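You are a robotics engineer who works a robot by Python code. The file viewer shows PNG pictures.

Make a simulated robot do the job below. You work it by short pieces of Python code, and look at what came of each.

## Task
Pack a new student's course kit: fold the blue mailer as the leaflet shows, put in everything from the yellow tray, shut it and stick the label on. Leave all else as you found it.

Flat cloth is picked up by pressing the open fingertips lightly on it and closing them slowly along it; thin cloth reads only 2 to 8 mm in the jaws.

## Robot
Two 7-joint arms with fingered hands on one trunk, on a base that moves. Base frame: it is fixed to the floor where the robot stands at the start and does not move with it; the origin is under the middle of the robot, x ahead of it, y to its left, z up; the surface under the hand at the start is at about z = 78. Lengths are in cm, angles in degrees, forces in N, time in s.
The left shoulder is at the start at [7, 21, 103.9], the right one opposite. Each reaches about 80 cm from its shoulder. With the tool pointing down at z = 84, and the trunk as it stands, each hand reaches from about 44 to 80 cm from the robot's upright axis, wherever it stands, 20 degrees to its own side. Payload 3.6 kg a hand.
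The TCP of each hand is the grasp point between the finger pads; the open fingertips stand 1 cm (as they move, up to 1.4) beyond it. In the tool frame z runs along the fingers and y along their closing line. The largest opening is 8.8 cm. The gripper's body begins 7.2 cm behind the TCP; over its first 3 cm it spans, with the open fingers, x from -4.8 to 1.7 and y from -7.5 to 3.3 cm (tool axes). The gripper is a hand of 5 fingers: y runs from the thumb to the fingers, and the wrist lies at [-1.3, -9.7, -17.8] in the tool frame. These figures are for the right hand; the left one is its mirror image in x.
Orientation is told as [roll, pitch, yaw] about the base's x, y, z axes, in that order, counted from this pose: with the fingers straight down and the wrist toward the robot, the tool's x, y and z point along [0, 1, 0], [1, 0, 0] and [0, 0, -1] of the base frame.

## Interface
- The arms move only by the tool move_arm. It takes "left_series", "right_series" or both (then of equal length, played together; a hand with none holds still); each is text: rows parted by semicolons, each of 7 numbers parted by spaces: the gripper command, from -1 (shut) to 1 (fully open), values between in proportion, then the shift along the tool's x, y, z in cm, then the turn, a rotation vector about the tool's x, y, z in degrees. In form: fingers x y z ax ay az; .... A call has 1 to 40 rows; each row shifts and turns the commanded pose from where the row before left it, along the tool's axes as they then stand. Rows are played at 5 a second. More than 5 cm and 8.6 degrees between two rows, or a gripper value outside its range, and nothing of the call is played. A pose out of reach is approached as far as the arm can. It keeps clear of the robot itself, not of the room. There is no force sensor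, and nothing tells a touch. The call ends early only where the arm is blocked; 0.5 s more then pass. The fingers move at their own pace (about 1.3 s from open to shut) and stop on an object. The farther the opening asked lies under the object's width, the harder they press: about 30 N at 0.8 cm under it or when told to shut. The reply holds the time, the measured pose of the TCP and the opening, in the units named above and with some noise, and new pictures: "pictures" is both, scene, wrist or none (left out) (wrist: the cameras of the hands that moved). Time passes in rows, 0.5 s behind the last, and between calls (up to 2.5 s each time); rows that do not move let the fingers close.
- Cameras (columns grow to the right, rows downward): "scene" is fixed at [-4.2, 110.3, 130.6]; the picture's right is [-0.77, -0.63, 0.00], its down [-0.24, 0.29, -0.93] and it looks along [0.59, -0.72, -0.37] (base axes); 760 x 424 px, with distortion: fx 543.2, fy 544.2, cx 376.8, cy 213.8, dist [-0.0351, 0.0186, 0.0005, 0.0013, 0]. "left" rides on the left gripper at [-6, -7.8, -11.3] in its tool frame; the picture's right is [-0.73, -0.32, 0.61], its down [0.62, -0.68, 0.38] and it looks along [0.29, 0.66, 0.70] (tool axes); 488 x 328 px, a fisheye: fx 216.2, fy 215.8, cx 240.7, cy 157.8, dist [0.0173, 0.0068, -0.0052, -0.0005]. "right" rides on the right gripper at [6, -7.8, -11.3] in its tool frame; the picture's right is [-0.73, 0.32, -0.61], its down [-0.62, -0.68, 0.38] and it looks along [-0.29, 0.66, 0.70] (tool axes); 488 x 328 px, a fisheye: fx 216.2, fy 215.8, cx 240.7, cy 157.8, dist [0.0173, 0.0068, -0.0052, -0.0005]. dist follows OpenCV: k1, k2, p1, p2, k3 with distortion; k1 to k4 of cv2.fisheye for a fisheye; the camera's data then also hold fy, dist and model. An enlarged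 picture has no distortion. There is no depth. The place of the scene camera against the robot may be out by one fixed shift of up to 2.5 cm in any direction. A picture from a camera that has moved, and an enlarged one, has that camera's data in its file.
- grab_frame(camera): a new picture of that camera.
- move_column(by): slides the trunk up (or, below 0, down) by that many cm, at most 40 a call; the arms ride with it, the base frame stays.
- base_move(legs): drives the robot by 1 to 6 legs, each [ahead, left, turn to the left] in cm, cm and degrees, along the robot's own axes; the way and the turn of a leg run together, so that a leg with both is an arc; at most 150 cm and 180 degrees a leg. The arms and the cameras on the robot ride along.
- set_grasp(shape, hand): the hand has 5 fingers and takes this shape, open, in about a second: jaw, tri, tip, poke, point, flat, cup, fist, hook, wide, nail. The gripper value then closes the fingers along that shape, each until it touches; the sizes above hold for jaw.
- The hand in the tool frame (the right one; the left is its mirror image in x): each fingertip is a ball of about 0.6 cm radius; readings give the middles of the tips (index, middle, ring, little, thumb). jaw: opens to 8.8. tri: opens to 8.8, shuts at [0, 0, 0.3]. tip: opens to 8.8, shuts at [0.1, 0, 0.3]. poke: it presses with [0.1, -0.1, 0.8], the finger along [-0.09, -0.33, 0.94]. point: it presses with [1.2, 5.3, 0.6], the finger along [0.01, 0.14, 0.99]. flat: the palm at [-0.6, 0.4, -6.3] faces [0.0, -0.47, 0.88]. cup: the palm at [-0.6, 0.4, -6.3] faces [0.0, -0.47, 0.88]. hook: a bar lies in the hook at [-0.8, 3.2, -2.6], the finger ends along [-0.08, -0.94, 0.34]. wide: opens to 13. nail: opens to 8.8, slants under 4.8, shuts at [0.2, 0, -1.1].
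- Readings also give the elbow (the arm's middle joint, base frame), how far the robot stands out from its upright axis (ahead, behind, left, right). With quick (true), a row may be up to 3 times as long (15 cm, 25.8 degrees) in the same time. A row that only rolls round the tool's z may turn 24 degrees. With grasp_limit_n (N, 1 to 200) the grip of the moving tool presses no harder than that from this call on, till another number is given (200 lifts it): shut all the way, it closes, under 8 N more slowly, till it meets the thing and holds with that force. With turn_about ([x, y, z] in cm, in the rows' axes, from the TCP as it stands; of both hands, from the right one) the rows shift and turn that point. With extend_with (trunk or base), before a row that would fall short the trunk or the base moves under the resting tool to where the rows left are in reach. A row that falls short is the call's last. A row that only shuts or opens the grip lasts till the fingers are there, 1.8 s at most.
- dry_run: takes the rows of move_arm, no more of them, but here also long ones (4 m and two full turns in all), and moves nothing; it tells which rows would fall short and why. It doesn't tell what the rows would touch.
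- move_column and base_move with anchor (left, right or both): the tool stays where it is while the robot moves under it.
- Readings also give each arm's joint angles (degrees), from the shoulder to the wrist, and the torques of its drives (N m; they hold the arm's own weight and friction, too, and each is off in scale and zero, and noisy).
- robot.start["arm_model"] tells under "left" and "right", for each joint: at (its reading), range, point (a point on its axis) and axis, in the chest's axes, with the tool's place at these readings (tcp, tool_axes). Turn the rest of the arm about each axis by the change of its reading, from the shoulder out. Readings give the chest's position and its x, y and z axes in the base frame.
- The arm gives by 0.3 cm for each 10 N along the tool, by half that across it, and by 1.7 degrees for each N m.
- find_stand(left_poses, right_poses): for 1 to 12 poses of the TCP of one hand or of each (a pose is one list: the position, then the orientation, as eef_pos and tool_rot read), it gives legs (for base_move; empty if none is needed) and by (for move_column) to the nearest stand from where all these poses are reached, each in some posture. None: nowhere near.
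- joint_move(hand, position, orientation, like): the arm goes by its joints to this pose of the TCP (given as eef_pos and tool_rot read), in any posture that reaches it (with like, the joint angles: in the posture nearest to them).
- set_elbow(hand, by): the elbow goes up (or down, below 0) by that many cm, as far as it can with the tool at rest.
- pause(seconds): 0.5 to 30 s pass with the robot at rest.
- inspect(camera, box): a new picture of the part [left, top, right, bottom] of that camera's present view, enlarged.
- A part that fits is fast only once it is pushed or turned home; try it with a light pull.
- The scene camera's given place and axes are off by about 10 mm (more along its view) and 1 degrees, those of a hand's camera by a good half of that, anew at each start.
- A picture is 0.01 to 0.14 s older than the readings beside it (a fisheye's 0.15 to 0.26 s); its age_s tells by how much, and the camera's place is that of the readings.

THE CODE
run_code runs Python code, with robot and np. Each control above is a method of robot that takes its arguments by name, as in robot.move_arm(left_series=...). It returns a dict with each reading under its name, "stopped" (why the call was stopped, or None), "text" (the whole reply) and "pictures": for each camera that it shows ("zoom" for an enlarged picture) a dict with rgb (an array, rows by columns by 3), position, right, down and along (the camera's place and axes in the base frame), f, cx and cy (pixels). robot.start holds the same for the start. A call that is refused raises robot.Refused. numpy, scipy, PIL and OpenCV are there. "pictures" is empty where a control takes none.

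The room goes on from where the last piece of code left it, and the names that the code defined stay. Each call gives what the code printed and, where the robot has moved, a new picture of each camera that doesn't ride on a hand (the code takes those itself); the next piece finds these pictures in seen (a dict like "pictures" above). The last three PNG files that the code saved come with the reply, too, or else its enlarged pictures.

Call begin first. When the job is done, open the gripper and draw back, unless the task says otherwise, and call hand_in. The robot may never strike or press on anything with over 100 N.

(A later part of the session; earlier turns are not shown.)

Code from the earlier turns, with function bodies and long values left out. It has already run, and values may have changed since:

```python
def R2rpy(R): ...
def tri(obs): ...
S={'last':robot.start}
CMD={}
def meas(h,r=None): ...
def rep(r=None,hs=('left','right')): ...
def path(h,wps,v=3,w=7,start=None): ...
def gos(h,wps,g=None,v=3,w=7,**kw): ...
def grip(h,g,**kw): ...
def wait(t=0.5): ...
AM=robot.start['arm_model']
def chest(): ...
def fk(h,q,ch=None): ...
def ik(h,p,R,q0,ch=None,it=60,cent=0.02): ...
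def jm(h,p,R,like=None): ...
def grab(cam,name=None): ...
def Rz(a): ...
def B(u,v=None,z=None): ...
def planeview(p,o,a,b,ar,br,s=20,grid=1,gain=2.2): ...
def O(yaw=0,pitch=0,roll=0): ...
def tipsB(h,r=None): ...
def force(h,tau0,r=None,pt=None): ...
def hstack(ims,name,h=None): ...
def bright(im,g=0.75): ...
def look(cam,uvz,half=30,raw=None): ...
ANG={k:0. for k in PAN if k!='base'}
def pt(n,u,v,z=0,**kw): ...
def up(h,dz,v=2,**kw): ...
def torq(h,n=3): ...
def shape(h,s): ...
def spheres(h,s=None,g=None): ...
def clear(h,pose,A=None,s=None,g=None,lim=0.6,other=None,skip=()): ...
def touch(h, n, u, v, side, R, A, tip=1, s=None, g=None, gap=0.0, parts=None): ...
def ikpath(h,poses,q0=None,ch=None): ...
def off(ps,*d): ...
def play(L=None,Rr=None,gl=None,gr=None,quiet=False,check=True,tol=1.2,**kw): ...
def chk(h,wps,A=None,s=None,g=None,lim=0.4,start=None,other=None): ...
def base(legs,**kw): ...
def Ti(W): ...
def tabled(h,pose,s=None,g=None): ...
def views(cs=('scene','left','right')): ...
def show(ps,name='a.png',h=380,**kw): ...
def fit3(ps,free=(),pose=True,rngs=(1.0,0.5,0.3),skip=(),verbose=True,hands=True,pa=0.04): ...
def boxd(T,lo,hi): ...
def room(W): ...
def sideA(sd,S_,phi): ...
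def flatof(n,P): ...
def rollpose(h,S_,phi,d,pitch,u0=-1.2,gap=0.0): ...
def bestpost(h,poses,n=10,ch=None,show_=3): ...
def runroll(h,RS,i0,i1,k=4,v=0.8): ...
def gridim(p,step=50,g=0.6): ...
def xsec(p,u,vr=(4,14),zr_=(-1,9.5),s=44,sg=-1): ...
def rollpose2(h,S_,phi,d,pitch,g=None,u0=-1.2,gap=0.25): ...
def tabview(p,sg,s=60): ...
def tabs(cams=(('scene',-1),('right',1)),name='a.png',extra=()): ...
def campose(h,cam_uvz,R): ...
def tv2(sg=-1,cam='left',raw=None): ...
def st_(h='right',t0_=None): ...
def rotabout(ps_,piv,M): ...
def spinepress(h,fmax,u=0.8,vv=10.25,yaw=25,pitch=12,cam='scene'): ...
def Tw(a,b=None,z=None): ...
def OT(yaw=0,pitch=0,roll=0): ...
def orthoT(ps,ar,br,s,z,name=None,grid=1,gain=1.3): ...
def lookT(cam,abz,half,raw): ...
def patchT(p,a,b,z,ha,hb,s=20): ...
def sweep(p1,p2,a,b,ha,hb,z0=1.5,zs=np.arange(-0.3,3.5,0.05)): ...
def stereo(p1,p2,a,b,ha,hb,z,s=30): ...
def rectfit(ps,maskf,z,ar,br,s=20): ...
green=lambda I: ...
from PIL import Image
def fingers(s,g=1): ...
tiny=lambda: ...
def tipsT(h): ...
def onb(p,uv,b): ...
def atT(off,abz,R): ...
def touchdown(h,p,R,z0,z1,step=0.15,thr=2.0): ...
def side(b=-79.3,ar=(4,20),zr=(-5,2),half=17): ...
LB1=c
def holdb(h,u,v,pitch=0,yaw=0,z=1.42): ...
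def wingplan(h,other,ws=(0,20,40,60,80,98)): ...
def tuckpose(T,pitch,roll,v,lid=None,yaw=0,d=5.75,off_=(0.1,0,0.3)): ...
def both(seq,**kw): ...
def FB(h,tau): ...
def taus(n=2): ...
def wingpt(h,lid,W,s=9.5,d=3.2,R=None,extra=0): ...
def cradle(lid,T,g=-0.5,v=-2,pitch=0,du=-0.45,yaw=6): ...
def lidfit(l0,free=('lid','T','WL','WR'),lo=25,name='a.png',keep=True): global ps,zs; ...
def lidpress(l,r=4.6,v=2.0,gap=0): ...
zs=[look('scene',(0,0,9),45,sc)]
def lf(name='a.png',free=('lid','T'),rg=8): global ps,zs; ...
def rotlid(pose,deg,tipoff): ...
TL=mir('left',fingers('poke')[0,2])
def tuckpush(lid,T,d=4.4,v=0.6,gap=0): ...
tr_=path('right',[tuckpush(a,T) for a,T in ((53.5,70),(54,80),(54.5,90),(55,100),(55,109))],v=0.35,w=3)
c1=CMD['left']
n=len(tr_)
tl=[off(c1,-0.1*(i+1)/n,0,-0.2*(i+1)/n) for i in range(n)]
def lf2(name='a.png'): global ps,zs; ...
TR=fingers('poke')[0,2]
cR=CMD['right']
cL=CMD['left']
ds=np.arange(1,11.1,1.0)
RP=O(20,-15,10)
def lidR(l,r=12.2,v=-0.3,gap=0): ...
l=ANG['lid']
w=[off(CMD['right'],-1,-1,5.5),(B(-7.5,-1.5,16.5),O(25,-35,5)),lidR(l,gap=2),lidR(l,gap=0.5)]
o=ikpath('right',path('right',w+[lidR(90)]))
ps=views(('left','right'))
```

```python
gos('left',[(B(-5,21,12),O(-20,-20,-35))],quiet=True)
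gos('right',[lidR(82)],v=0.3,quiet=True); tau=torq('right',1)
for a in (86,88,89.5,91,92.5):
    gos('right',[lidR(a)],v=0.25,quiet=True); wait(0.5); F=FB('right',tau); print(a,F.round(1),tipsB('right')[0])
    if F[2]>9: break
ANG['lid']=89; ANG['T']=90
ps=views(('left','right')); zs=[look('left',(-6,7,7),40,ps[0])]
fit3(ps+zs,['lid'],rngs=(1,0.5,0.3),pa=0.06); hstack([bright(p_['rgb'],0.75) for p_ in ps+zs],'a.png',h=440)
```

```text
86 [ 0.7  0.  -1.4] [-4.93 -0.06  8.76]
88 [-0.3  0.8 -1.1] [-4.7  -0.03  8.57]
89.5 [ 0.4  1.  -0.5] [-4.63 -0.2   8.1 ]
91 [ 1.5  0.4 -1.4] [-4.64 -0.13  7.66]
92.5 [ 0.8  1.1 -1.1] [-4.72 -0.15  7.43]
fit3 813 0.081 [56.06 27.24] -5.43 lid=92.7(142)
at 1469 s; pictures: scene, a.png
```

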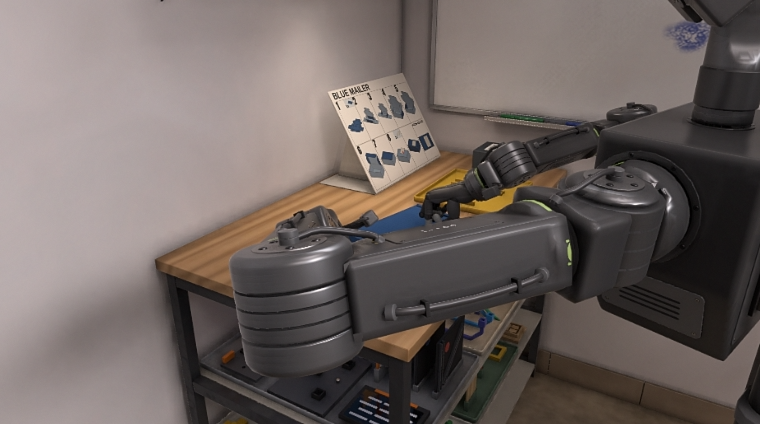

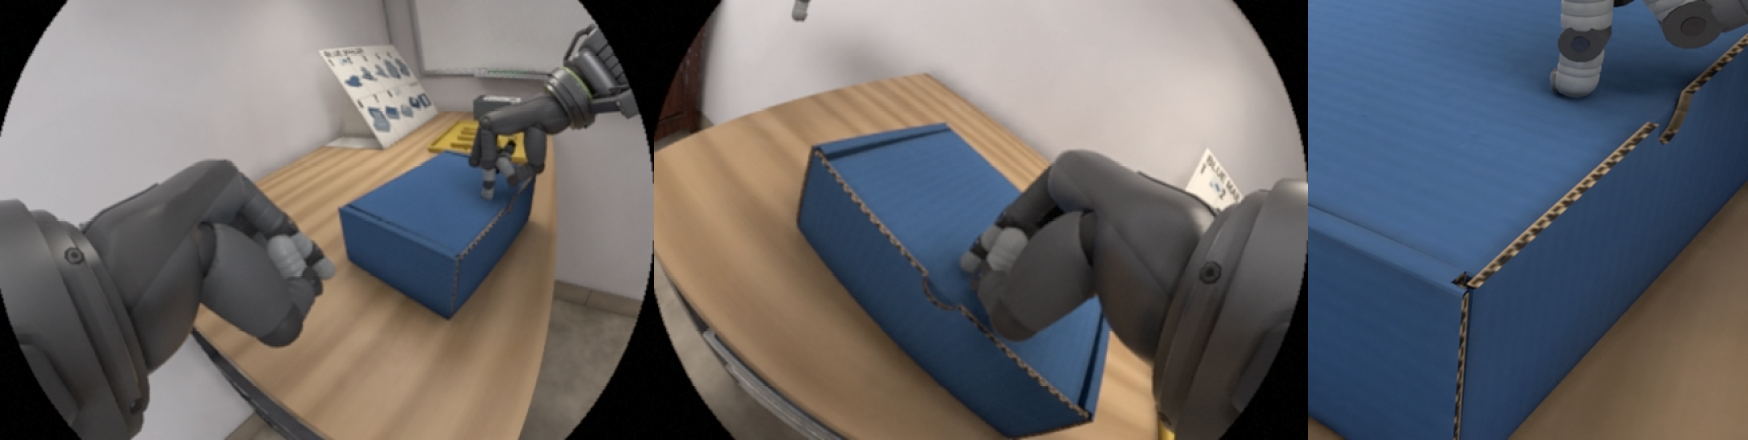

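```python
up('right',2.5,v=0.4); wait(1)
ps=views(('left','right')); z0=look('left',(-6,7,7),40,ps[0]); fit3(ps+[z0],['lid'],rngs=(1,0.5,0.3),pa=0.06)
wait(6)
ps=views(('left','right')); z1=look('left',(-6,7,7),40,ps[0]); fit3(ps+[z1],['lid'],rngs=(1,0.5,0.3),pa=0.06)
hstack([bright(p_['rgb'],0.75) for p_ in (ps[1],z0,z1)],'a.png',h=440)
```

```text
fit3 887 0.094 [55.99 27.16] -5.49 lid=91.8(169)
fit3 892 0.092 [55.99 27.17] -5.48 lid=91.8(173)
at 1478 s; pictures: scene, a.png
```

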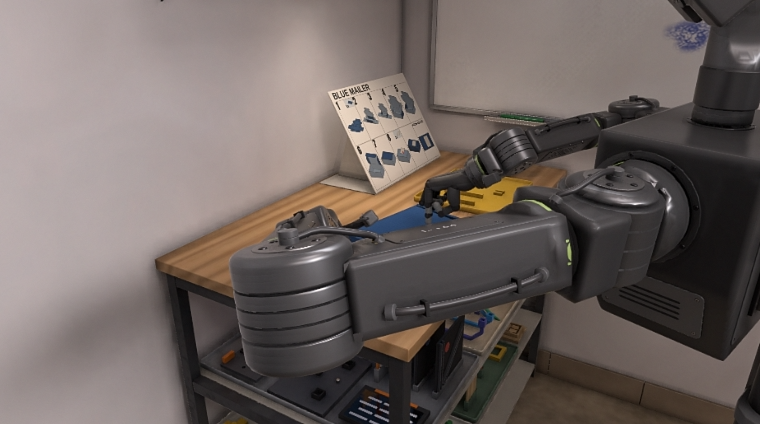

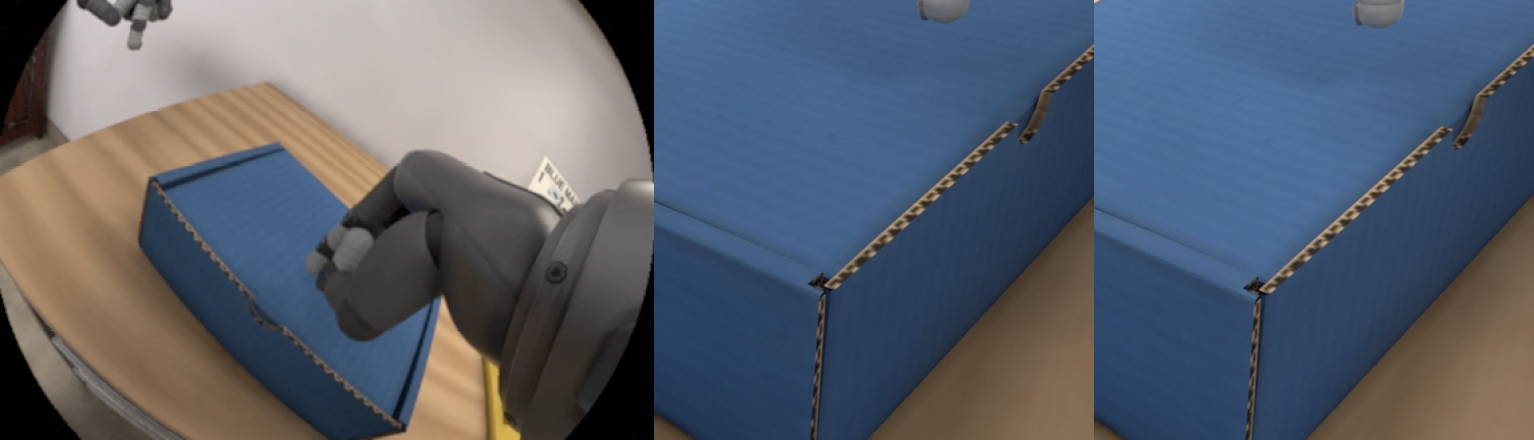

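```python
play(L=path('left',[(B(-3,20,22),O(-10,-10,-15))]),Rr=path('right',[(B(-3,-14,22),O(10,-15,10))]),quiet=True)
shape('right','jaw')
x,y,hd=S['last']['robot x, y, heading']; d=Rz(-hd)[:2,:2]@(np.array([0,13.])-[x,y]); print(x,y,hd,d)
base([[float(d[0]),float(d[1]),float(0-hd)]]); rep()
print(Ti(np.array(S['last']['right_elbow'])),Ti(meas('right')[0]),Ti(meas('left')[0]))
w=[(Tw(8,-72,20),OT(-10,-20,0)),(Tw(8,-88,17),OT(-25,-30,-10))]
o=ikpath('right',path('right',w)); print(max(e for e,_,_ in o),min(m for _,m,_ in o),o[-1][2].round())
print([Ti(fk('right',q)[2][3]).round() for _,_,q in o[::4]])
tiny()
```

```text
0.47 37.96 -9.9 [  3.83 -24.67]
base [2.47, 12.8, 0.3] [2.81, 13.1, 107.25] None
L [ 54.31  32.28 100.09] [-15.1 -10.1  -5.1] w 0.0 err [0. 0. 0.] [0. 0. 0.] q [ 118   66 -107  122   72  -52   63]
R [ 57.09  -1.52 100.3 ] [ 10.  -15.   14.9] w 8.82 err [0. 0. 0.] [0. 0. 0.] q [100  59 -87 118  66 -55  56]
[-22.38 -82.06  32.58] [ 10.99 -55.11  22.3 ] [ 13.   -21.25  22.09]
4.839704358903867e-14 21.1581146073637 [ 80.  85. -83. 112.  24. -55.  66.]
[array([-24., -83.,  32.]), array([-31., -85.,  30.]), array([-34., -86.,  29.])]
at 1483 s; pictures: scene, t.png
```

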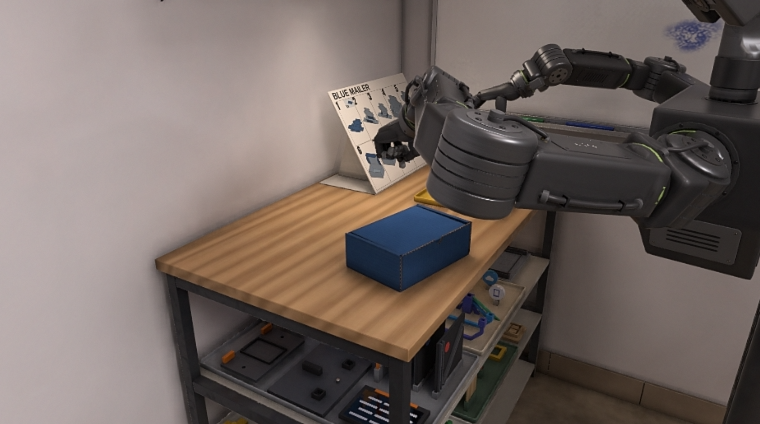

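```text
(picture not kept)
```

```python
gos('right',[(Tw(8,-72,20),OT(-10,-20,0)),(Tw(10,-80,18),OT(-45,-25,-5))],g=-1,quiet=True); wait(0.5)
A1=grab('right'); print(Ti(np.array(S['last']['right_elbow'])))
ZA1=lookT('right',(15,-92,7),60,A1)
gos('right',[(Tw(10,-88,15),OT(-25,-45,0))],quiet=True); wait(0.5)
A2=grab('right'); print(Ti(np.array(S['last']['right_elbow'])))
ZA2=lookT('right',(15,-92,7),70,A2)
hstack([bright(A1['rgb'],0.8),bright(A2['rgb'],0.8)],'a.png',h=500); hstack([gridim(ZA1,g=0.8),gridim(ZA2,g=0.8)],'b.png')
```

```text
[-26.3  -82.89  35.71]
[-36.2  -85.61  28.89]
at 1489 s; pictures: scene, a.png, b.png
```

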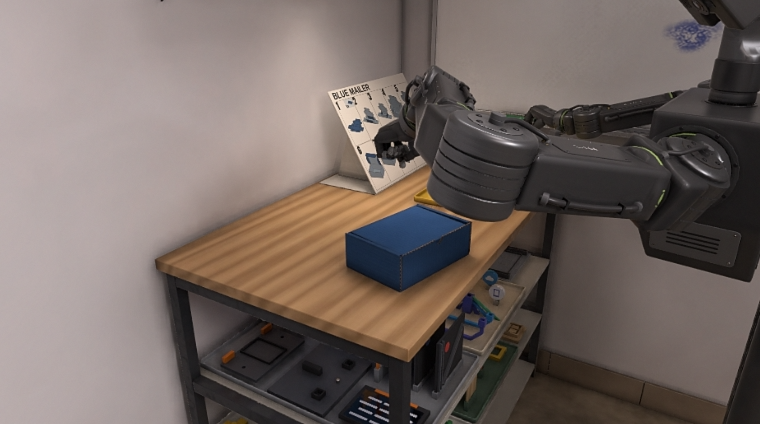

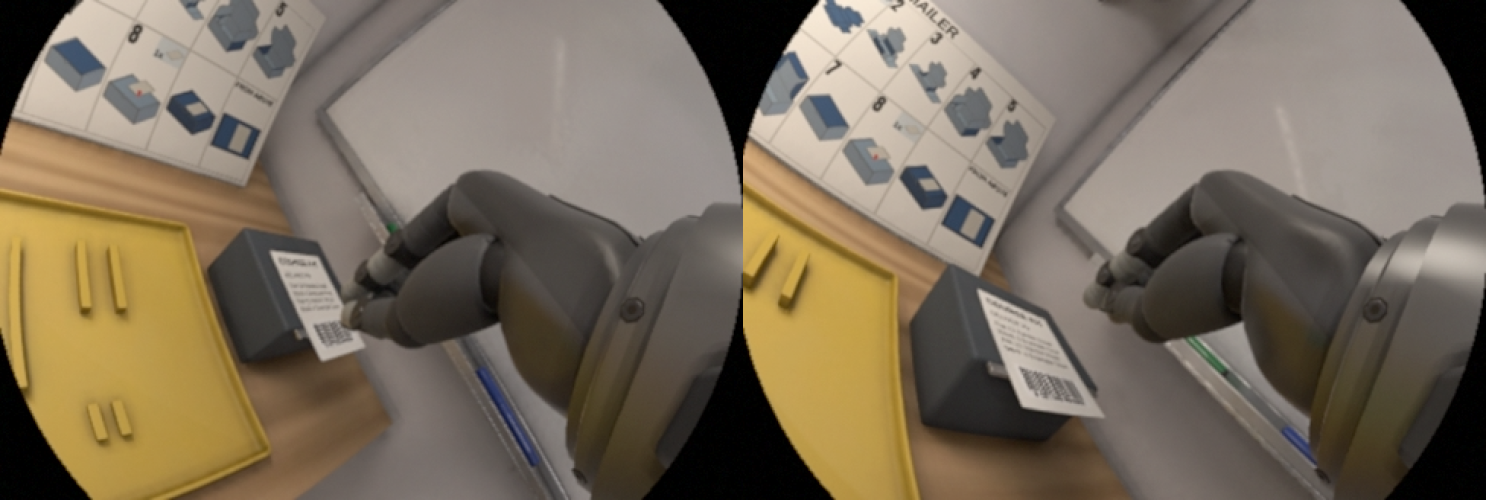

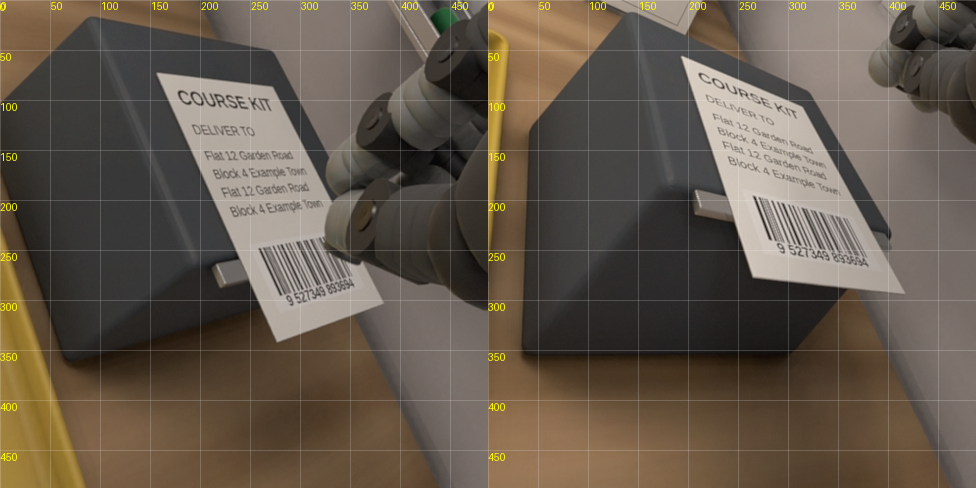

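```python
obs={'FL':((156.5,73),(193,57)),'FR':((273,86.5),(314.5,106)),'NR':((383.5,303),(417,293)),'NL':((277,342),(264.5,277.5)),'bar':((221,285),(206.5,212)),'dispNLbot':((68,360),(37,350))}
for k,(a,b) in obs.items():
    X,res=tri([(ZA1,np.array([a],float)),(ZA2,np.array([b],float))]); print(k,Ti(X),res.round(2))
# third view from V9's zoom LB1 (900px version)
s=LB1['rgb'].shape[1]/900
for k,c in {'NL':(585,866),'NR':(719,646)}.items():
    X,res=tri([(ZA1,np.array([obs[k][0]],float)),(ZA2,np.array([obs[k][1]],float)),(LB1,np.array([c])*s)]); print(k,Ti(X),res.round(2))
f=500/328
for k,a,b in (('blue far',(480,370),(1284-743,428)),('ledge end',(357,195),(1088-743,256)),('board corner',(319,112),(1057-743,212))):
    X,res=tri([(A1,np.array([a])/f),(A2,np.array([b])/f)]); print(k,Ti(X),res.round(2))
tiny()
```

```text
FL [ 21.46 -88.54   7.69] [0.08 0.08]
FR [ 21.45 -96.06   7.76] [0.07 0.07]
NR [ 10.19 -96.21   7.64] [0.07 0.07]
NL [ 10.15 -88.59   7.64] [0.09 0.09]
bar [ 12.6  -87.37   7.4 ] [0.11 0.11]
dispNLbot [ 13.42 -86.39   0.59] [0.09 0.09]
NL [ 10.24 -88.75   7.52] [0.1  0.09 0.04]
NR [ 10.27 -96.4    7.52] [0.1  0.06 0.04]
blue far [   1.88 -101.95   15.15] [0.03 0.03]
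ledge end [ 26.18 -99.21  14.32] [0.18 0.18]
board corner [  48.07 -106.36   14.33] [0.1 0.1]
at 1489 s; pictures: t.png
```

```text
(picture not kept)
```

```python
def room2(W):
    T=Ti(W); return np.minimum.reduce([boxd(T,[12.5,-99,0],[24,-86.2,7.7]),boxd(T,[-60,-110,12.5],[27,-99,16]),T[:,1]+103,boxd(T,[4.8,-85,0],[29,-56,1.7]),boxd(T,[0,-103,-4],[62,0,0])])
def rc(pose,s,g):
    P,r,nm=spheres('right',s,g); d=room2(pose[0]+P@pose[1].T)-r; return round(d.min(),1),str(nm[d.argmin()])
for yaw,pit in ((0,-72),(-8,-72),(0,-65),(0,-80)):
    R=OT(yaw,pit,0); G=(Tw(11.1,-92.4,7.6)-R@np.array([0,0,0.3]),R)
    w=[(Tw(5.5,-90,12),OT(-10,-60,0)),(G[0]+Tw(-4,0,0)-Tw(0,0,0),R),G]
    t=path('right',w); o=ikpath('right',t)
    print(yaw,pit,min(rc(x,'tri',-0.5) for x in t),round(max(e for e,_,_ in o),2),round(min(m for _,m,_ in o)),o[-1][2].round(),Ti(fk('right',o[-1][2])[2][3]).round())
tiny()
```

```text
0 -72 (np.float64(1.1), 'idx3') 3.77 0 [ 43.  75. -76.  79. -90. -51. 172.] [-33. -85.  21.]
-8 -72 (np.float64(1.1), 'idx3') 1.36 0 [ 37.  73. -68.  77. -90. -51. 172.] [-33. -84.  20.]
0 -65 (np.float64(1.0), 'idx3') 3.35 0 [ 41.  78. -71.  82. -90. -41. 172.] [-34. -85.  22.]
0 -80 (np.float64(1.0), 'cam') 4.39 0 [ 38.  72. -72.  75. -92. -60. 172.] [-33. -84.  20.]
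at 1489 s; pictures: t.png
```

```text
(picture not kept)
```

```python
cp,cA=chest(); print(cp)
R=OT(0,-72,0); G=(Tw(11.1,-92.4,7.6)-R@np.array([0,0,0.3]),R)
w=[(Tw(5.5,-90,12),OT(-10,-60,0)),(G[0]+Tw(-4,0,0)-Tw(0,0,0),R),G,(G[0]+[0,0,6],R)]
t=path('right',w)
for dz in (0,-10,-20):
  for dx,dy in ((0,0),(0,-5),(0,6),(-5,0)):
    ch=(cp+[dx,dy,dz],cA); o=ikpath('right',t,ch=ch)
    print(dz,dx,dy,round(max(e for e,_,_ in o),2),round(min(m for _,m,_ in o)),o[-3][2].round(),Ti(fk('right',o[-3][2],ch)[2][3]).round())
tiny()
```

```text
[  2.74  13.   106.91]
0 0 0 3.77 0 [ 43.  75. -76.  79. -90. -51. 172.] [-33. -85.  21.]
0 0 -5 1.85 0 [ 49.  74. -84.  82. -90. -54. 172.] [-33. -90.  22.]
0 0 6 6.17 0 [ 30.  75. -58.  74. -92. -46. 172.] [-34. -79.  21.]
0 -5 0 4.53 0 [ 55.  69. -86.  70. -87. -48. 172.] [-34. -83.  21.]
-10 0 0 3.1 0 [ 26.  82. -45.  89. -90. -37. 172.] [-36. -85.  14.]
-10 0 -5 1.17 0 [ 38.  82. -59.  93. -90. -39. 172.] [-36. -90.  15.]
-10 0 6 7.68 0 [ 170.  127. -147.   88.  -41.   24.   98.] [-40. -74.   1.]
-10 -5 0 3.46 0 [ 50.  75. -66.  79. -90. -33. 172.] [-37. -84.  13.]
-20 0 0 0.0 1 [  92.   88. -101.   86.   71.   29.   20.] [-37. -86.   8.]
-20 0 -5 0.76 0 [ 86.  88. -94.  98. -84. -27. 172.] [-38. -91.   8.]
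-20 0 6 0.0 44 [ 68.  85. -75.  70.  50.  34.  43.] [-35. -80.   7.]
-20 -5 0 2.83 0 [ 49.  78. -49.  84. -90. -17. 172.] [-38. -85.   5.]
at 1489 s; pictures: t.png
```

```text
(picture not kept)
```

```python
print(np.array(AM['right']['range']).round())
for dz in (0,-8):
    print('pick dz',dz); bestpost('right',t,ch=(cp+[0,0,dz],cA),show_=2)
Rp=O(0,-72,0); Gp=(B(-4.95,-2.0,8.3)-Rp@np.array([0,0,0.3]),Rp)
tp=path('right',[Gp,off(Gp,-4,0,0),off(Gp,-4,0,6)],start=off(Gp,0,0,8))
for (x,y,hd) in ((-2,38,-8),(-4,44,-6),(-3,32,-8),(-2,38,-18)):
    for dz in (0,-8):
        print('place',x,y,hd,dz); bestpost('right',tp,ch=(np.array([x,y,107+dz]),Rz(hd)),show_=3)
tiny()
```

```text
[[ -66.  170.]
 [ -23.  147.]
 [-147.  147.]
 [   2.  144.]
 [-164.  164.]
 [ -81.   81.]
 [-172.  172.]]
pick dz 0
  err 0.0 margin 25 q6min 12 [ 12.  24.  28. 108.  31. -44.  -9.] [ 18. -22.  81.] [ 23.  23.  41.  74. 102. -51. -84.]
  err 0.0 margin 16 q6min 37 [-30. 110.  -4. 108. 148.  46. -37.] [ 17. -37. 114.] [ 15.  71. -26.  74.  51.  37.  24.]
pick dz -8
  err 0.0 margin 31 q6min 18 [ 16.  39.  23. 111.  29. -51.   8.] [ 19. -28.  77.] [ 24.  30.  36.  82.  97. -45. -67.]
  err 0.0 margin 27 q6min 24 [ 20.  31.  27. 111.  29. -56.  -2.] [ 21. -25.  76.] [ 24.  30.  36.  82.  96. -45. -67.]
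place -2 38 -8 0
  err 0.0 margin 18 q6min 42 [  13.   16.  -42.  118.  111.   45. -108.] [10.  9. 78.] [   6.   15.  -42.  126.  109.   44. -113.]
  err 0.0 margin 18 q6min 47 [ 21.  23. -52. 118. -67. -55.  78.] [13.  5. 81.] [  8.  17. -44. 126. -70. -47.  69.]
  err 0.0 margin 18 q6min 45 [ 16.  18. -46. 118. -68. -49.  74.] [11.  7. 79.] [  7.  16. -42. 126. -70. -46.  68.]
place -2 38 -8 -8
  err 0.0 margin 10 q6min 49 [ 32.  23. -52. 126. -51. -63.  64.] [17.  4. 75.] [ 15.  12. -41. 134. -52. -53.  48.]
  err 0.0 margin 10 q6min 47 [ 26.  18. -46. 126. -52. -57.  59.] [15.  6. 73.] [ 15.  12. -40. 134. -52. -52.  47.]
  err 0.0 margin 10 q6min 45 [ 22.  15. -42. 126. -52. -53.  55.] [14.  8. 72.] [ 15.  11. -40. 134. -52. -52.  47.]
place -4 44 -6 0
  err 0.0 margin 17 q6min 48 [ 27.  38. -54. 118. -61. -58.  89.] [12.  4. 85.] [ 10.  30. -38. 127. -64. -48.  77.]
  err 0.0 margin 17 q6min 45 [ 20.  33. -45. 118. -63. -51.  84.] [10.  6. 82.] [  8.  28. -36. 127. -64. -46.  76.]
  err 0.0 margin 17 q6min 41 [ 15.  28. -38. 118. -64. -45.  80.] [ 9.  8. 81.] [  6.  26. -34. 127. -64. -43.  74.]
place -4 44 -6 -8
  err 0.0 margin 9 q6min 53 [  39.   41.  -55.  126.  135.   64. -101.] [16.  2. 81.] [  23.   33.  -40.  135.  135.   58. -117.]
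  err 0.0 margin 9 q6min 50 [ 35.  38. -50. 126. -45. -62.  76.] [15.  3. 79.] [ 18.  27. -34. 135. -45. -53.  57.]
  err 0.0 margin 9 q6min 50 [ 33.  37. -48. 126. -45. -60.  74.] [15.  4. 78.] [ 18.  27. -34. 135. -45. -53.  57.]
place -3 32 -8 0
  err 0.0 margin 26 q6min 47 [  18.    8.  -49.  111.  106.   50. -107.] [12.  6. 78.] [  10.    6.  -48.  118.  104.   48. -113.]
  err 0.0 margin 26 q6min 43 [  11.    1.  -41.  111.  102.   40. -111.] [ 9. 10. 77.] [   9.    6.  -48.  118.  104.   47. -113.]
  err 0.0 margin 26 q6min 49 [ 22.  11. -54. 111. -72. -55.  74.] [13.  5. 79.] [ 11.   7. -49. 118. -76. -49.  67.]
place -3 32 -8 -8
  err 0.0 margin 18 q6min 52 [  25.    5.  -48.  118.  122.   55. -125.] [16.  7. 72.] [  21.    5.  -50.  126.  120.   58. -129.]
  err 0.0 margin 18 q6min 51 [ 28.   8. -50. 118. -58. -58.  58.] [16.  6. 73.] [ 18.   3. -48. 126. -60. -55.  48.]
  err 0.0 margin 18 q6min 50 [ 26.   6. -49. 118. -58. -56.  56.] [16.  7. 72.] [ 18.   3. -48. 126. -60. -55.  48.]
place -2 38 -18 0
  err 0.0 margin 26 q6min 36 [  13.    3.  -43.  110.  109.   33. -111.] [ 7. 14. 77.] [  13.   10.  -50.  118.  111.   42. -112.]
  err 0.0 margin 26 q6min 47 [ 31.  16. -63. 110. -65. -55.  82.] [12.  5. 82.] [ 17.  13. -54. 118. -68. -47.  71.]
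  err 0.0 margin 26 q6min 45 [ 23.  12. -54. 110. -68. -46.  77.] [10.  8. 80.] [ 16.  12. -53. 118. -68. -46.  71.]
place -2 38 -18 -8
  err 0.0 margin 18 q6min 49 [  34.   12.  -56.  118.  129.   56. -116.] [14.  6. 75.] [  28.   12.  -55.  126.  129.   57. -123.]
  err 0.0 margin 18 q6min 49 [ 36.  13. -57. 118. -50. -57.  65.] [15.  6. 75.] [ 24.   8. -51. 126. -51. -53.  52.]
  err 0.0 margin 18 q6min 46 [ 30.   9. -52. 118. -51. -52.  60.] [13.  8. 74.] [ 23.   8. -50. 126. -51. -52.  52.]
at 1489 s; pictures: t.png
```

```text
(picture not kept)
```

```python
gos('right',[(Tw(8,-80,21),OT(-15,-45,0)),(Tw(8,-68,25),OT(0,-50,0))],quiet=True); rep(hs=('right',))
p_=Tw(8,-68,22); R=OT(0,-72,0)
q,e,m,pts=ik('right',p_,R,[25,60,-40,105,75,40,-20]); print(q.round(),e,m,Ti(pts[3]))
w=[(Tw(5,-88,13),R),(G[0]+Tw(-4,0,0)-Tw(0,0,0),R),G]
o=ikpath('right',path('right',w,start=(p_,R)),q); print(max(e for e,_,_ in o),min(m for _,m,_ in o),min(x[2][5] for x in o),o[-1][2].round())
jm('right',p_,R,like=q); shape('right','tri'); print(Ti(np.array(S['last']['right_elbow'])))
tiny()
```

```text
R [ 56.04 -14.78 102.95] [  0.1 -50.1   8.1] w 0.03 err [ 0.1  -0.08 -0.05] [ 0.1 -0.1  0.1] q [ 111   87 -113  134    2  -40   90]
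[ 13.  76. -30. 129. 125.  44. -61.] 2.629102223207823e-14 14.619404850373883 [-36.5  -84.75  21.64]
5.413431095297016e-14 17.671717134901286 44.34433191659029 [ 20.  64. -36.  63.  48.  46.  25.]
Traceback (most recent call last):
  File "code220", line 6, in <module>
    jm('right',p_,R,like=q); shape('right','tri'); print(Ti(np.array(S['last']['right_elbow'])))
    ~~^^^^^^^^^^^^^^^^^^^^^
  File "code11", line 5, in jm
    r=robot.joint_move(hand=h,position=[float(x) for x in p],orientation=[float(x) for x in o],**kw); S['last']=r
Refused: it found no way there; nothing moved
at 1491 s; pictures: scene
```

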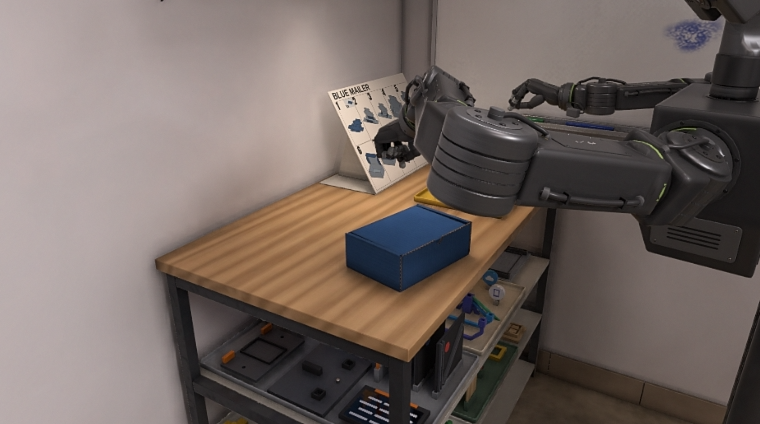

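```python
q0=np.array(S['last']['right_joint angles']); print(q0,Ti(np.array(S['last']['right_elbow'])))
qs=[q0,np.array([80,68,-85,118,25,-20,55.]),np.array([55,62,-60,112,70,-8,10.]),np.array([40,60,-50,112,95,18,-25.]),np.array([25,62,-38,112,105,40,-45.])]
for a,b in zip(qs[:-1],qs[1:]):
    for s in (0.33,0.66,1):
        q_=a+(b-a)*s; P,T,pts,axs=fk('right',q_); print(q_.round(),Ti(P).round(),R2rpy(T).round(),'elb',Ti(pts[3]).round(),rc((P,T),'jaw',-1))
tiny()
```

```text
[ 111.1   86.6 -112.6  134.1    2.   -39.5   89.5] [-36.62 -85.58  30.06]
[ 101.   80. -103.  129.   10.  -33.   78.] [ 10. -65.  23.] [ -7. -45.  21.] elb [-33. -86.  30.] (np.float64(19.8), 'thb3')
[ 91.  74. -94. 123.  17. -27.  67.] [ 12. -62.  21.] [-10. -41.  32.] elb [-30. -85.  29.] (np.float64(17.7), 'thb3')
[ 80.  68. -85. 118.  25. -20.  55.] [ 14. -58.  19.] [ -9. -41.  40.] elb [-27. -84.  27.] (np.float64(16.0), 'thb3')
[ 72.  66. -77. 116.  40. -16.  40.] [ 13. -56.  18.] [ -4. -41.  42.] elb [-26. -84.  25.] (np.float64(15.1), 'thb3')
[ 64.  64. -68. 114.  55. -12.  25.] [ 13. -54.  18.] [  2. -44.  42.] elb [-26. -83.  23.] (np.float64(15.1), 'thb3')
[ 55.  62. -60. 112.  70.  -8.  10.] [ 14. -54.  19.] [  8. -49.  39.] elb [-26. -83.  21.] (np.float64(15.6), 'thb3')
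[ 50.  61. -57. 112.  78.   1.  -2.] [ 14. -54.  20.] [  8. -57.  38.] elb [-26. -82.  20.] (np.float64(15.8), 'wrist')
[ 45.  61. -53. 112.  86.   9. -13.] [ 14. -55.  21.] [ 10. -65.  33.] elb [-27. -82.  19.] (np.float64(14.5), 'wrist')
[ 40.  60. -50. 112.  95.  18. -25.] [ 15. -57.  22.] [ 15. -72.  22.] elb [-28. -82.  18.] (np.float64(13.3), 'wrist')
[ 35.  61. -46. 112.  98.  25. -32.] [ 15. -61.  22.] [ 18. -76.  11.] elb [-29. -82.  17.] (np.float64(12.6), 'wrist')
[ 30.  61. -42. 112. 102.  33. -38.] [ 15. -65.  23.] [ 23. -79.  -3.] elb [-30. -82.  16.] (np.float64(11.9), 'wrist')
[ 25.  62. -38. 112. 105.  40. -45.] [ 14. -69.  22.] [ 30. -81. -20.] elb [-32. -82.  16.] (np.float64(11.2), 'wrist')
at 1491 s; pictures: t.png
```

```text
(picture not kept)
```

```python
for q_ in qs[1:4]:
    P,T,pts,axs=fk('right',q_)
    try: jm('right',P,T,like=q_)
    except robot.Refused as e: print('refused',q_,e); break
    print(Ti(np.array(S['last']['right_elbow'])))
tiny()
```

```text
R [60.12 -3.88 96.98] [ -8.7 -40.7  39.7] w 0.03 err [-0.08 -0.02  0.04] [-0.   0.1 -0.1] q [ 82  69 -86 119  26 -20  55]
[-26.78 -83.95  27.54]
R [59.71 -0.05 95.98] [  7.7 -48.9  38.6] w 0.03 err [0.07 0.05 0.11] [-0.2  0.  -0.1] q [ 56  63 -61 112  70  -7  10]
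[-26.21 -82.76  20.81]
R [61.21 -3.18 99.18] [ 14.8 -71.5  21.8] w 0.03 err [ 0.06 -0.08  0.  ] [ 0.1  0.  -0.1] q [ 38  60 -47 112  93  17 -24]
[-28.06 -81.49  16.49]
at 1495 s; pictures: scene, t.png
```

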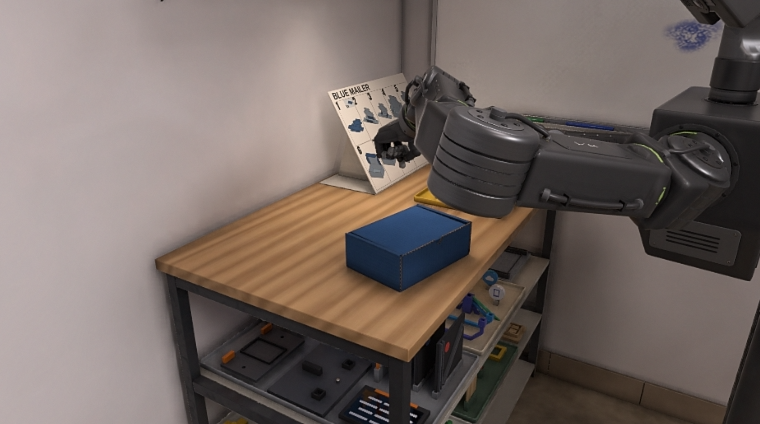

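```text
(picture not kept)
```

```python
shape('right','tri')
R=OT(0,-72,0); G=(Tw(11.1,-92.4,7.6)-R@np.array([0,0,0.3]),R)
def offT(pose,da,db,dz): return (pose[0]+Tw(da,db,dz)-Tw(0,0,0),pose[1])
w=[(Tw(10,-72,20),R),(Tw(5.5,-86,13),R),offT(G,-4.2,0,0.3)]
t=path('right',w); o=ikpath('right',t); print(min(rc(x,'tri',-0.4) for x in t),min(m for _,m,_ in o))
gos('right',w[:2],g=-0.4,quiet=True); rep(hs=('right',)); print(Ti(np.array(S['last']['right_elbow'])))
gos('right',w[2:],v=1.5,quiet=True); rep(hs=('right',)); print(Ti(np.array(S['last']['right_elbow'])))
wl=[(Tw(14,-40,22),OT(-30,-5,-30)),(Tw(17,-56,13),OT(-35,-5,-40))]
o=ikpath('left',path('left',wl)); print(max(e for e,_,_ in o),min(m for _,m,_ in o)); chk('left',wl,lim=2)
gos('left',wl,quiet=True); wait(0.5); print(Ti(np.array(S['last']['left_elbow'])))
pl=grab('left'); pr=grab('right'); zL=lookT('left',(12,-92.4,7.6),38,pl); zR=lookT('right',(11,-92.4,7.6),60,pr)
hstack([bright(pl['rgb'],0.8),bright(pr['rgb'],0.8)],'a.png',h=440)
def sideL(z_,ar=(2,24),zr=(-13,-2),s=40): return np.array(planeview(z_,Tw(0,-92.4,0),Tw(1,0,0)-Tw(0,0,0),np.array([0,0,-1.]),ar,zr,s=s,gain=1.4))
hstack([sideL(zL),bright(zR['rgb'],0.7)],'b.png')
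```

```text
(np.float64(2.2), 'palm') 23.548698691665038
R [ 55.99 -32.94  90.74] [ -0.2 -72.    8.6] w 2.66 err [-0.01 -0.06 -0.26] [-0.1 -0.   0.3] q [ 14  88 -50  97  85  54  -2]
[-38.36 -85.62  26.22]
R [ 58.06 -38.97  85.83] [ -0.3 -72.    8.5] w 2.66 err [ 0.05  0.09 -0.16] [-0.1 -0.   0.1] q [ 18  76 -50  73  67  54  16]
[-35.86 -84.2   20.73]
8.541953057955842e-14 24.807990912366478
chk left {} other (35.8, 'idx3', 'idx3') z (12.3, 'idx3')
[ -0.57 -14.85  27.3 ]
at 1506 s; pictures: scene, a.png, b.png
```

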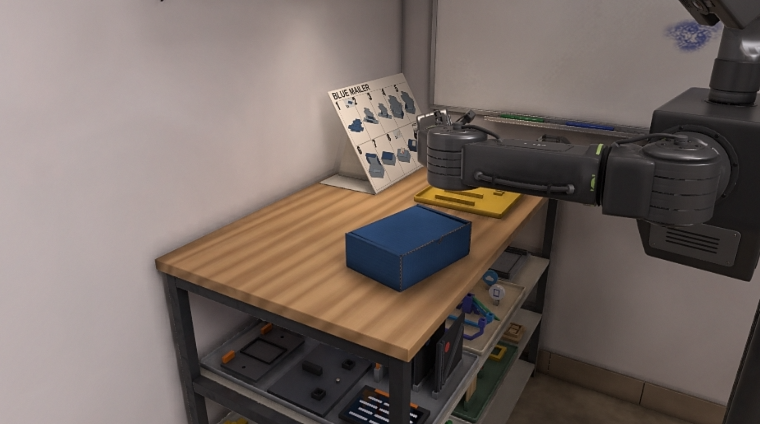

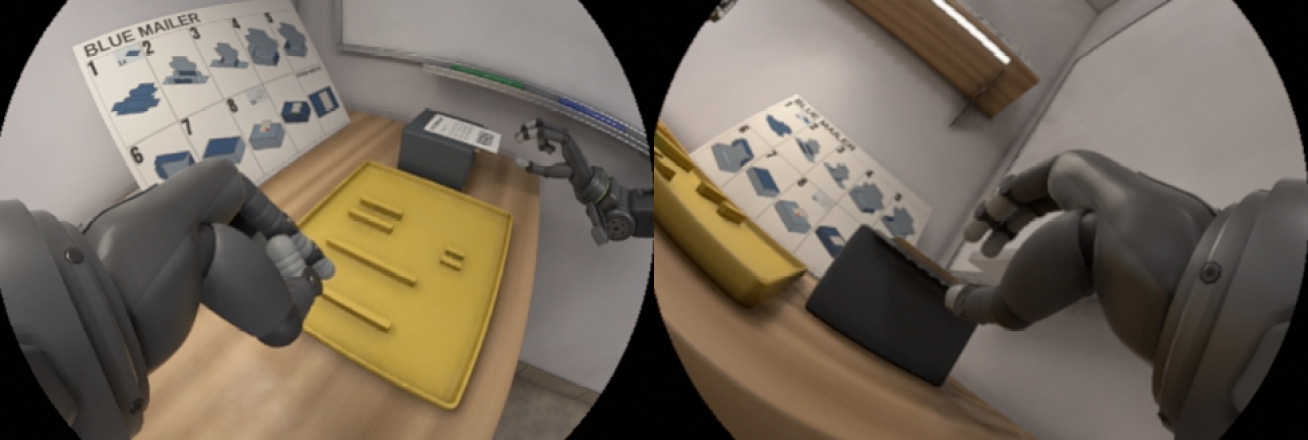

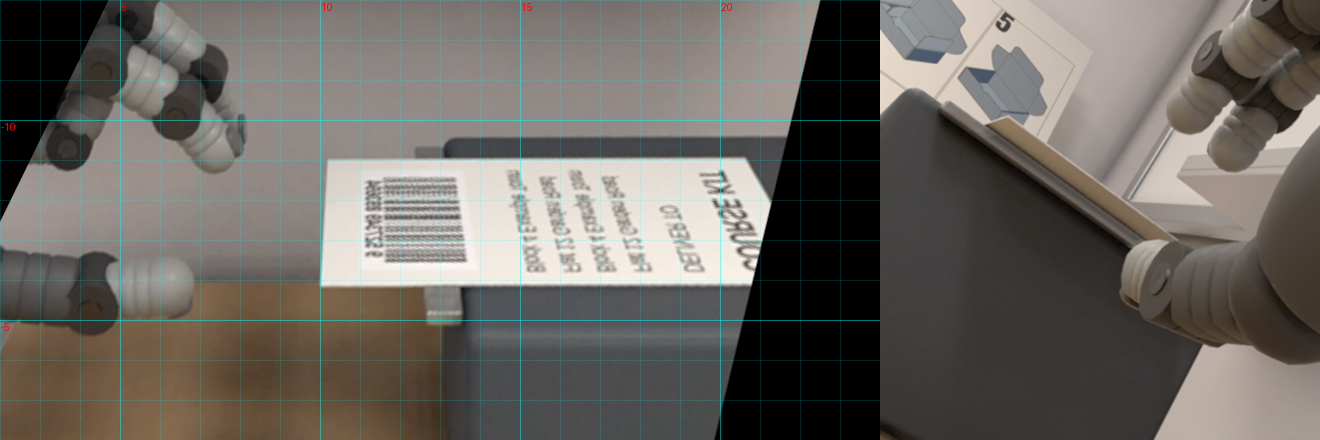

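```python
G=(Tw(11.25,-92.4,7.6)-R@np.array([0,0,0.3]),R)
gos('right',[G],v=0.6,quiet=True); wait(0.5); print(tipsT('right')[[0,1,4]])
zL=lookT('left',(14,-92.4,7.6),42,pl); a=sideL(zL,(4,25))
grip('right',-1,grasp_limit_n=15,quiet=True); wait(1); print(tipsT('right')[[0,1,4]],S['last']['right_gripper_width'])
zL=lookT('left',(14,-92.4,7.6),42,pl); b=sideL(zL,(4,25))
Image.fromarray(np.vstack([a,b])).save('b.png')
```

```text
[[ 11.93 -91.65   9.16]
 [ 11.86 -93.09   9.21]
 [ 10.48 -92.36   5.52]]
[[ 11.24 -91.67   7.93]
 [ 11.37 -93.09   7.94]
 [ 11.   -92.39   7.22]] 0.0
at 1512 s; pictures: scene, b.png
```

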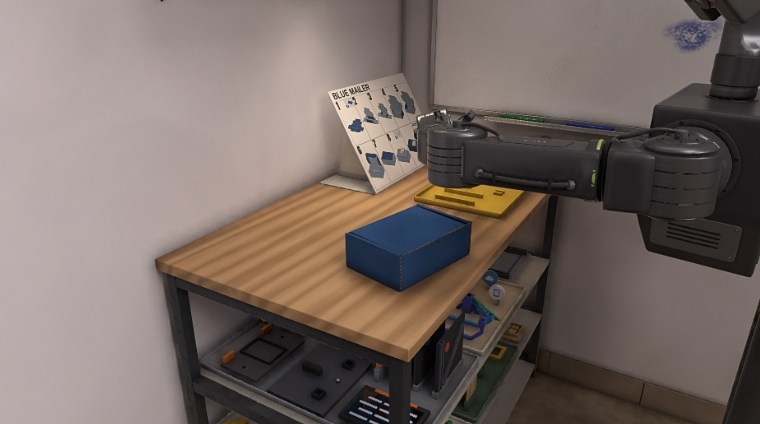

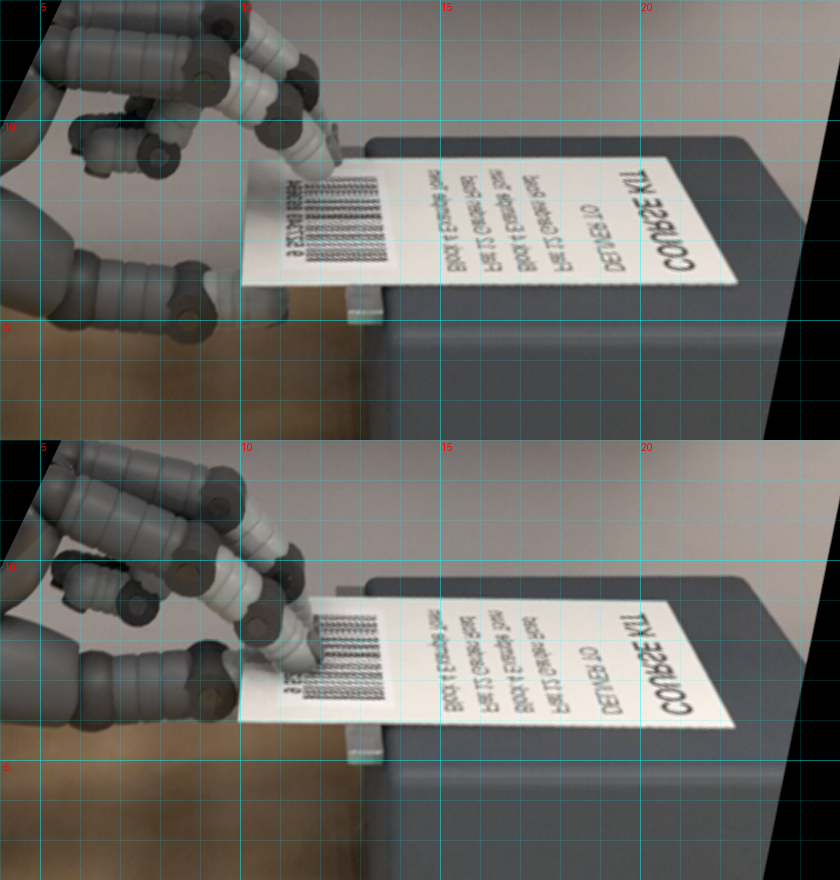

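```python
tau=torq('right',1)
up('right',0.6,v=0.2); wait(0.5); print(force('right',tau).round(1)); a=sideL(lookT('left',(14,-92.4,8),42,pl),(4,25),(-14,-3))
up('right',1.0,v=0.3); wait(0.5); print(force('right',tau).round(1)); b=sideL(lookT('left',(14,-92.4,8),42,pl),(4,25),(-14,-3))
Image.fromarray(np.vstack([a,b])).save('b.png'); print(tipsT('right')[[0,1,4]])
```

```text
[ 0.2 -0.1 -0.2]
[ 0.6  0.  -0.3]
[[ 11.47 -91.94   9.62]
 [ 11.47 -93.31   9.69]
 [ 11.14 -92.59   8.88]]
at 1516 s; pictures: scene, b.png
```

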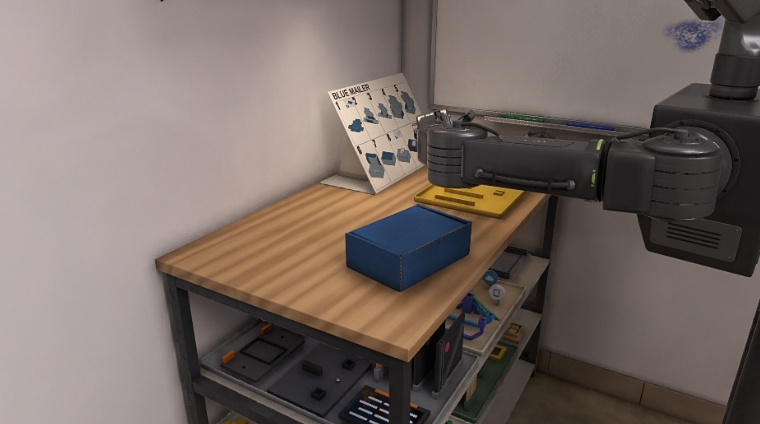

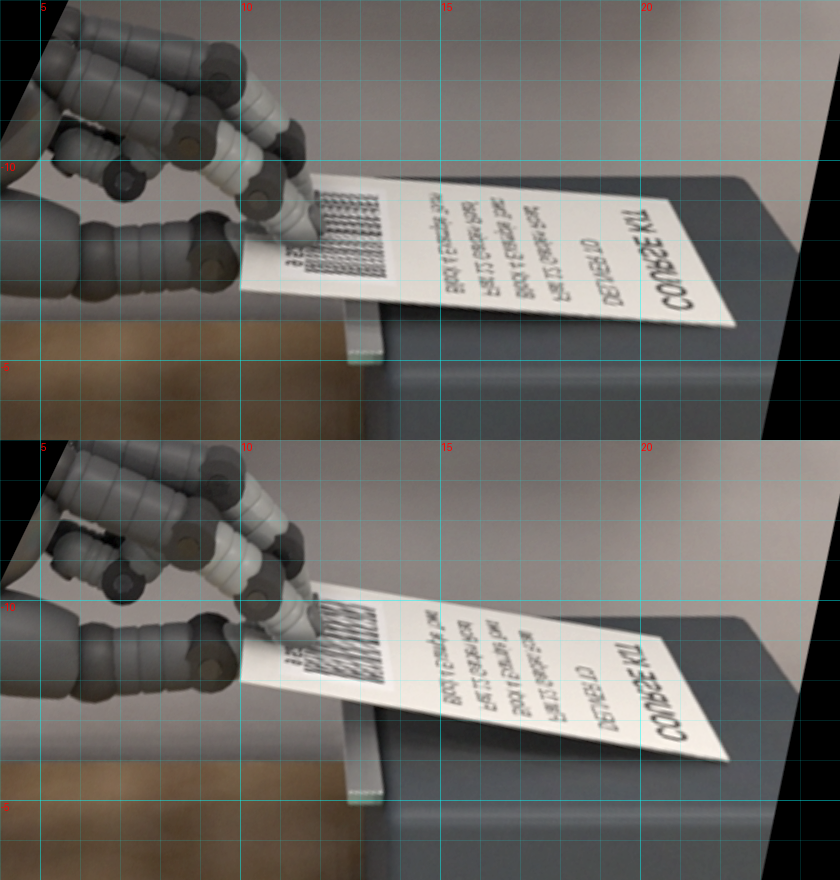

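```python
R2=OT(0,-78,0); G2=(Tw(11.0,-91.8,12.0)-R2@np.array([0,0,0.3]),R2)
print(rc(G2,'tri',-1))
gos('right',[G2],v=0.4,w=2,quiet=True); wait(1)
a=sideL(lookT('left',(14,-92,10),42,pl),(4,25),(-16,-4)); wait(2); b=sideL(lookT('left',(14,-92,10),42,pl),(4,25),(-16,-4))
Image.fromarray(np.vstack([a,b])).save('b.png'); print(tipsT('right')[[0,1,4]])
pr=grab('right'); Image.fromarray(bright(pr['rgb'],0.7)).resize((976,656)).save('r.png')
```

```text
(np.float64(2.6), 'palm')
[[ 11.28 -91.    12.55]
 [ 10.97 -92.35  12.47]
 [ 10.87 -91.58  11.78]]
at 1521 s; pictures: scene, b.png, r.png
```

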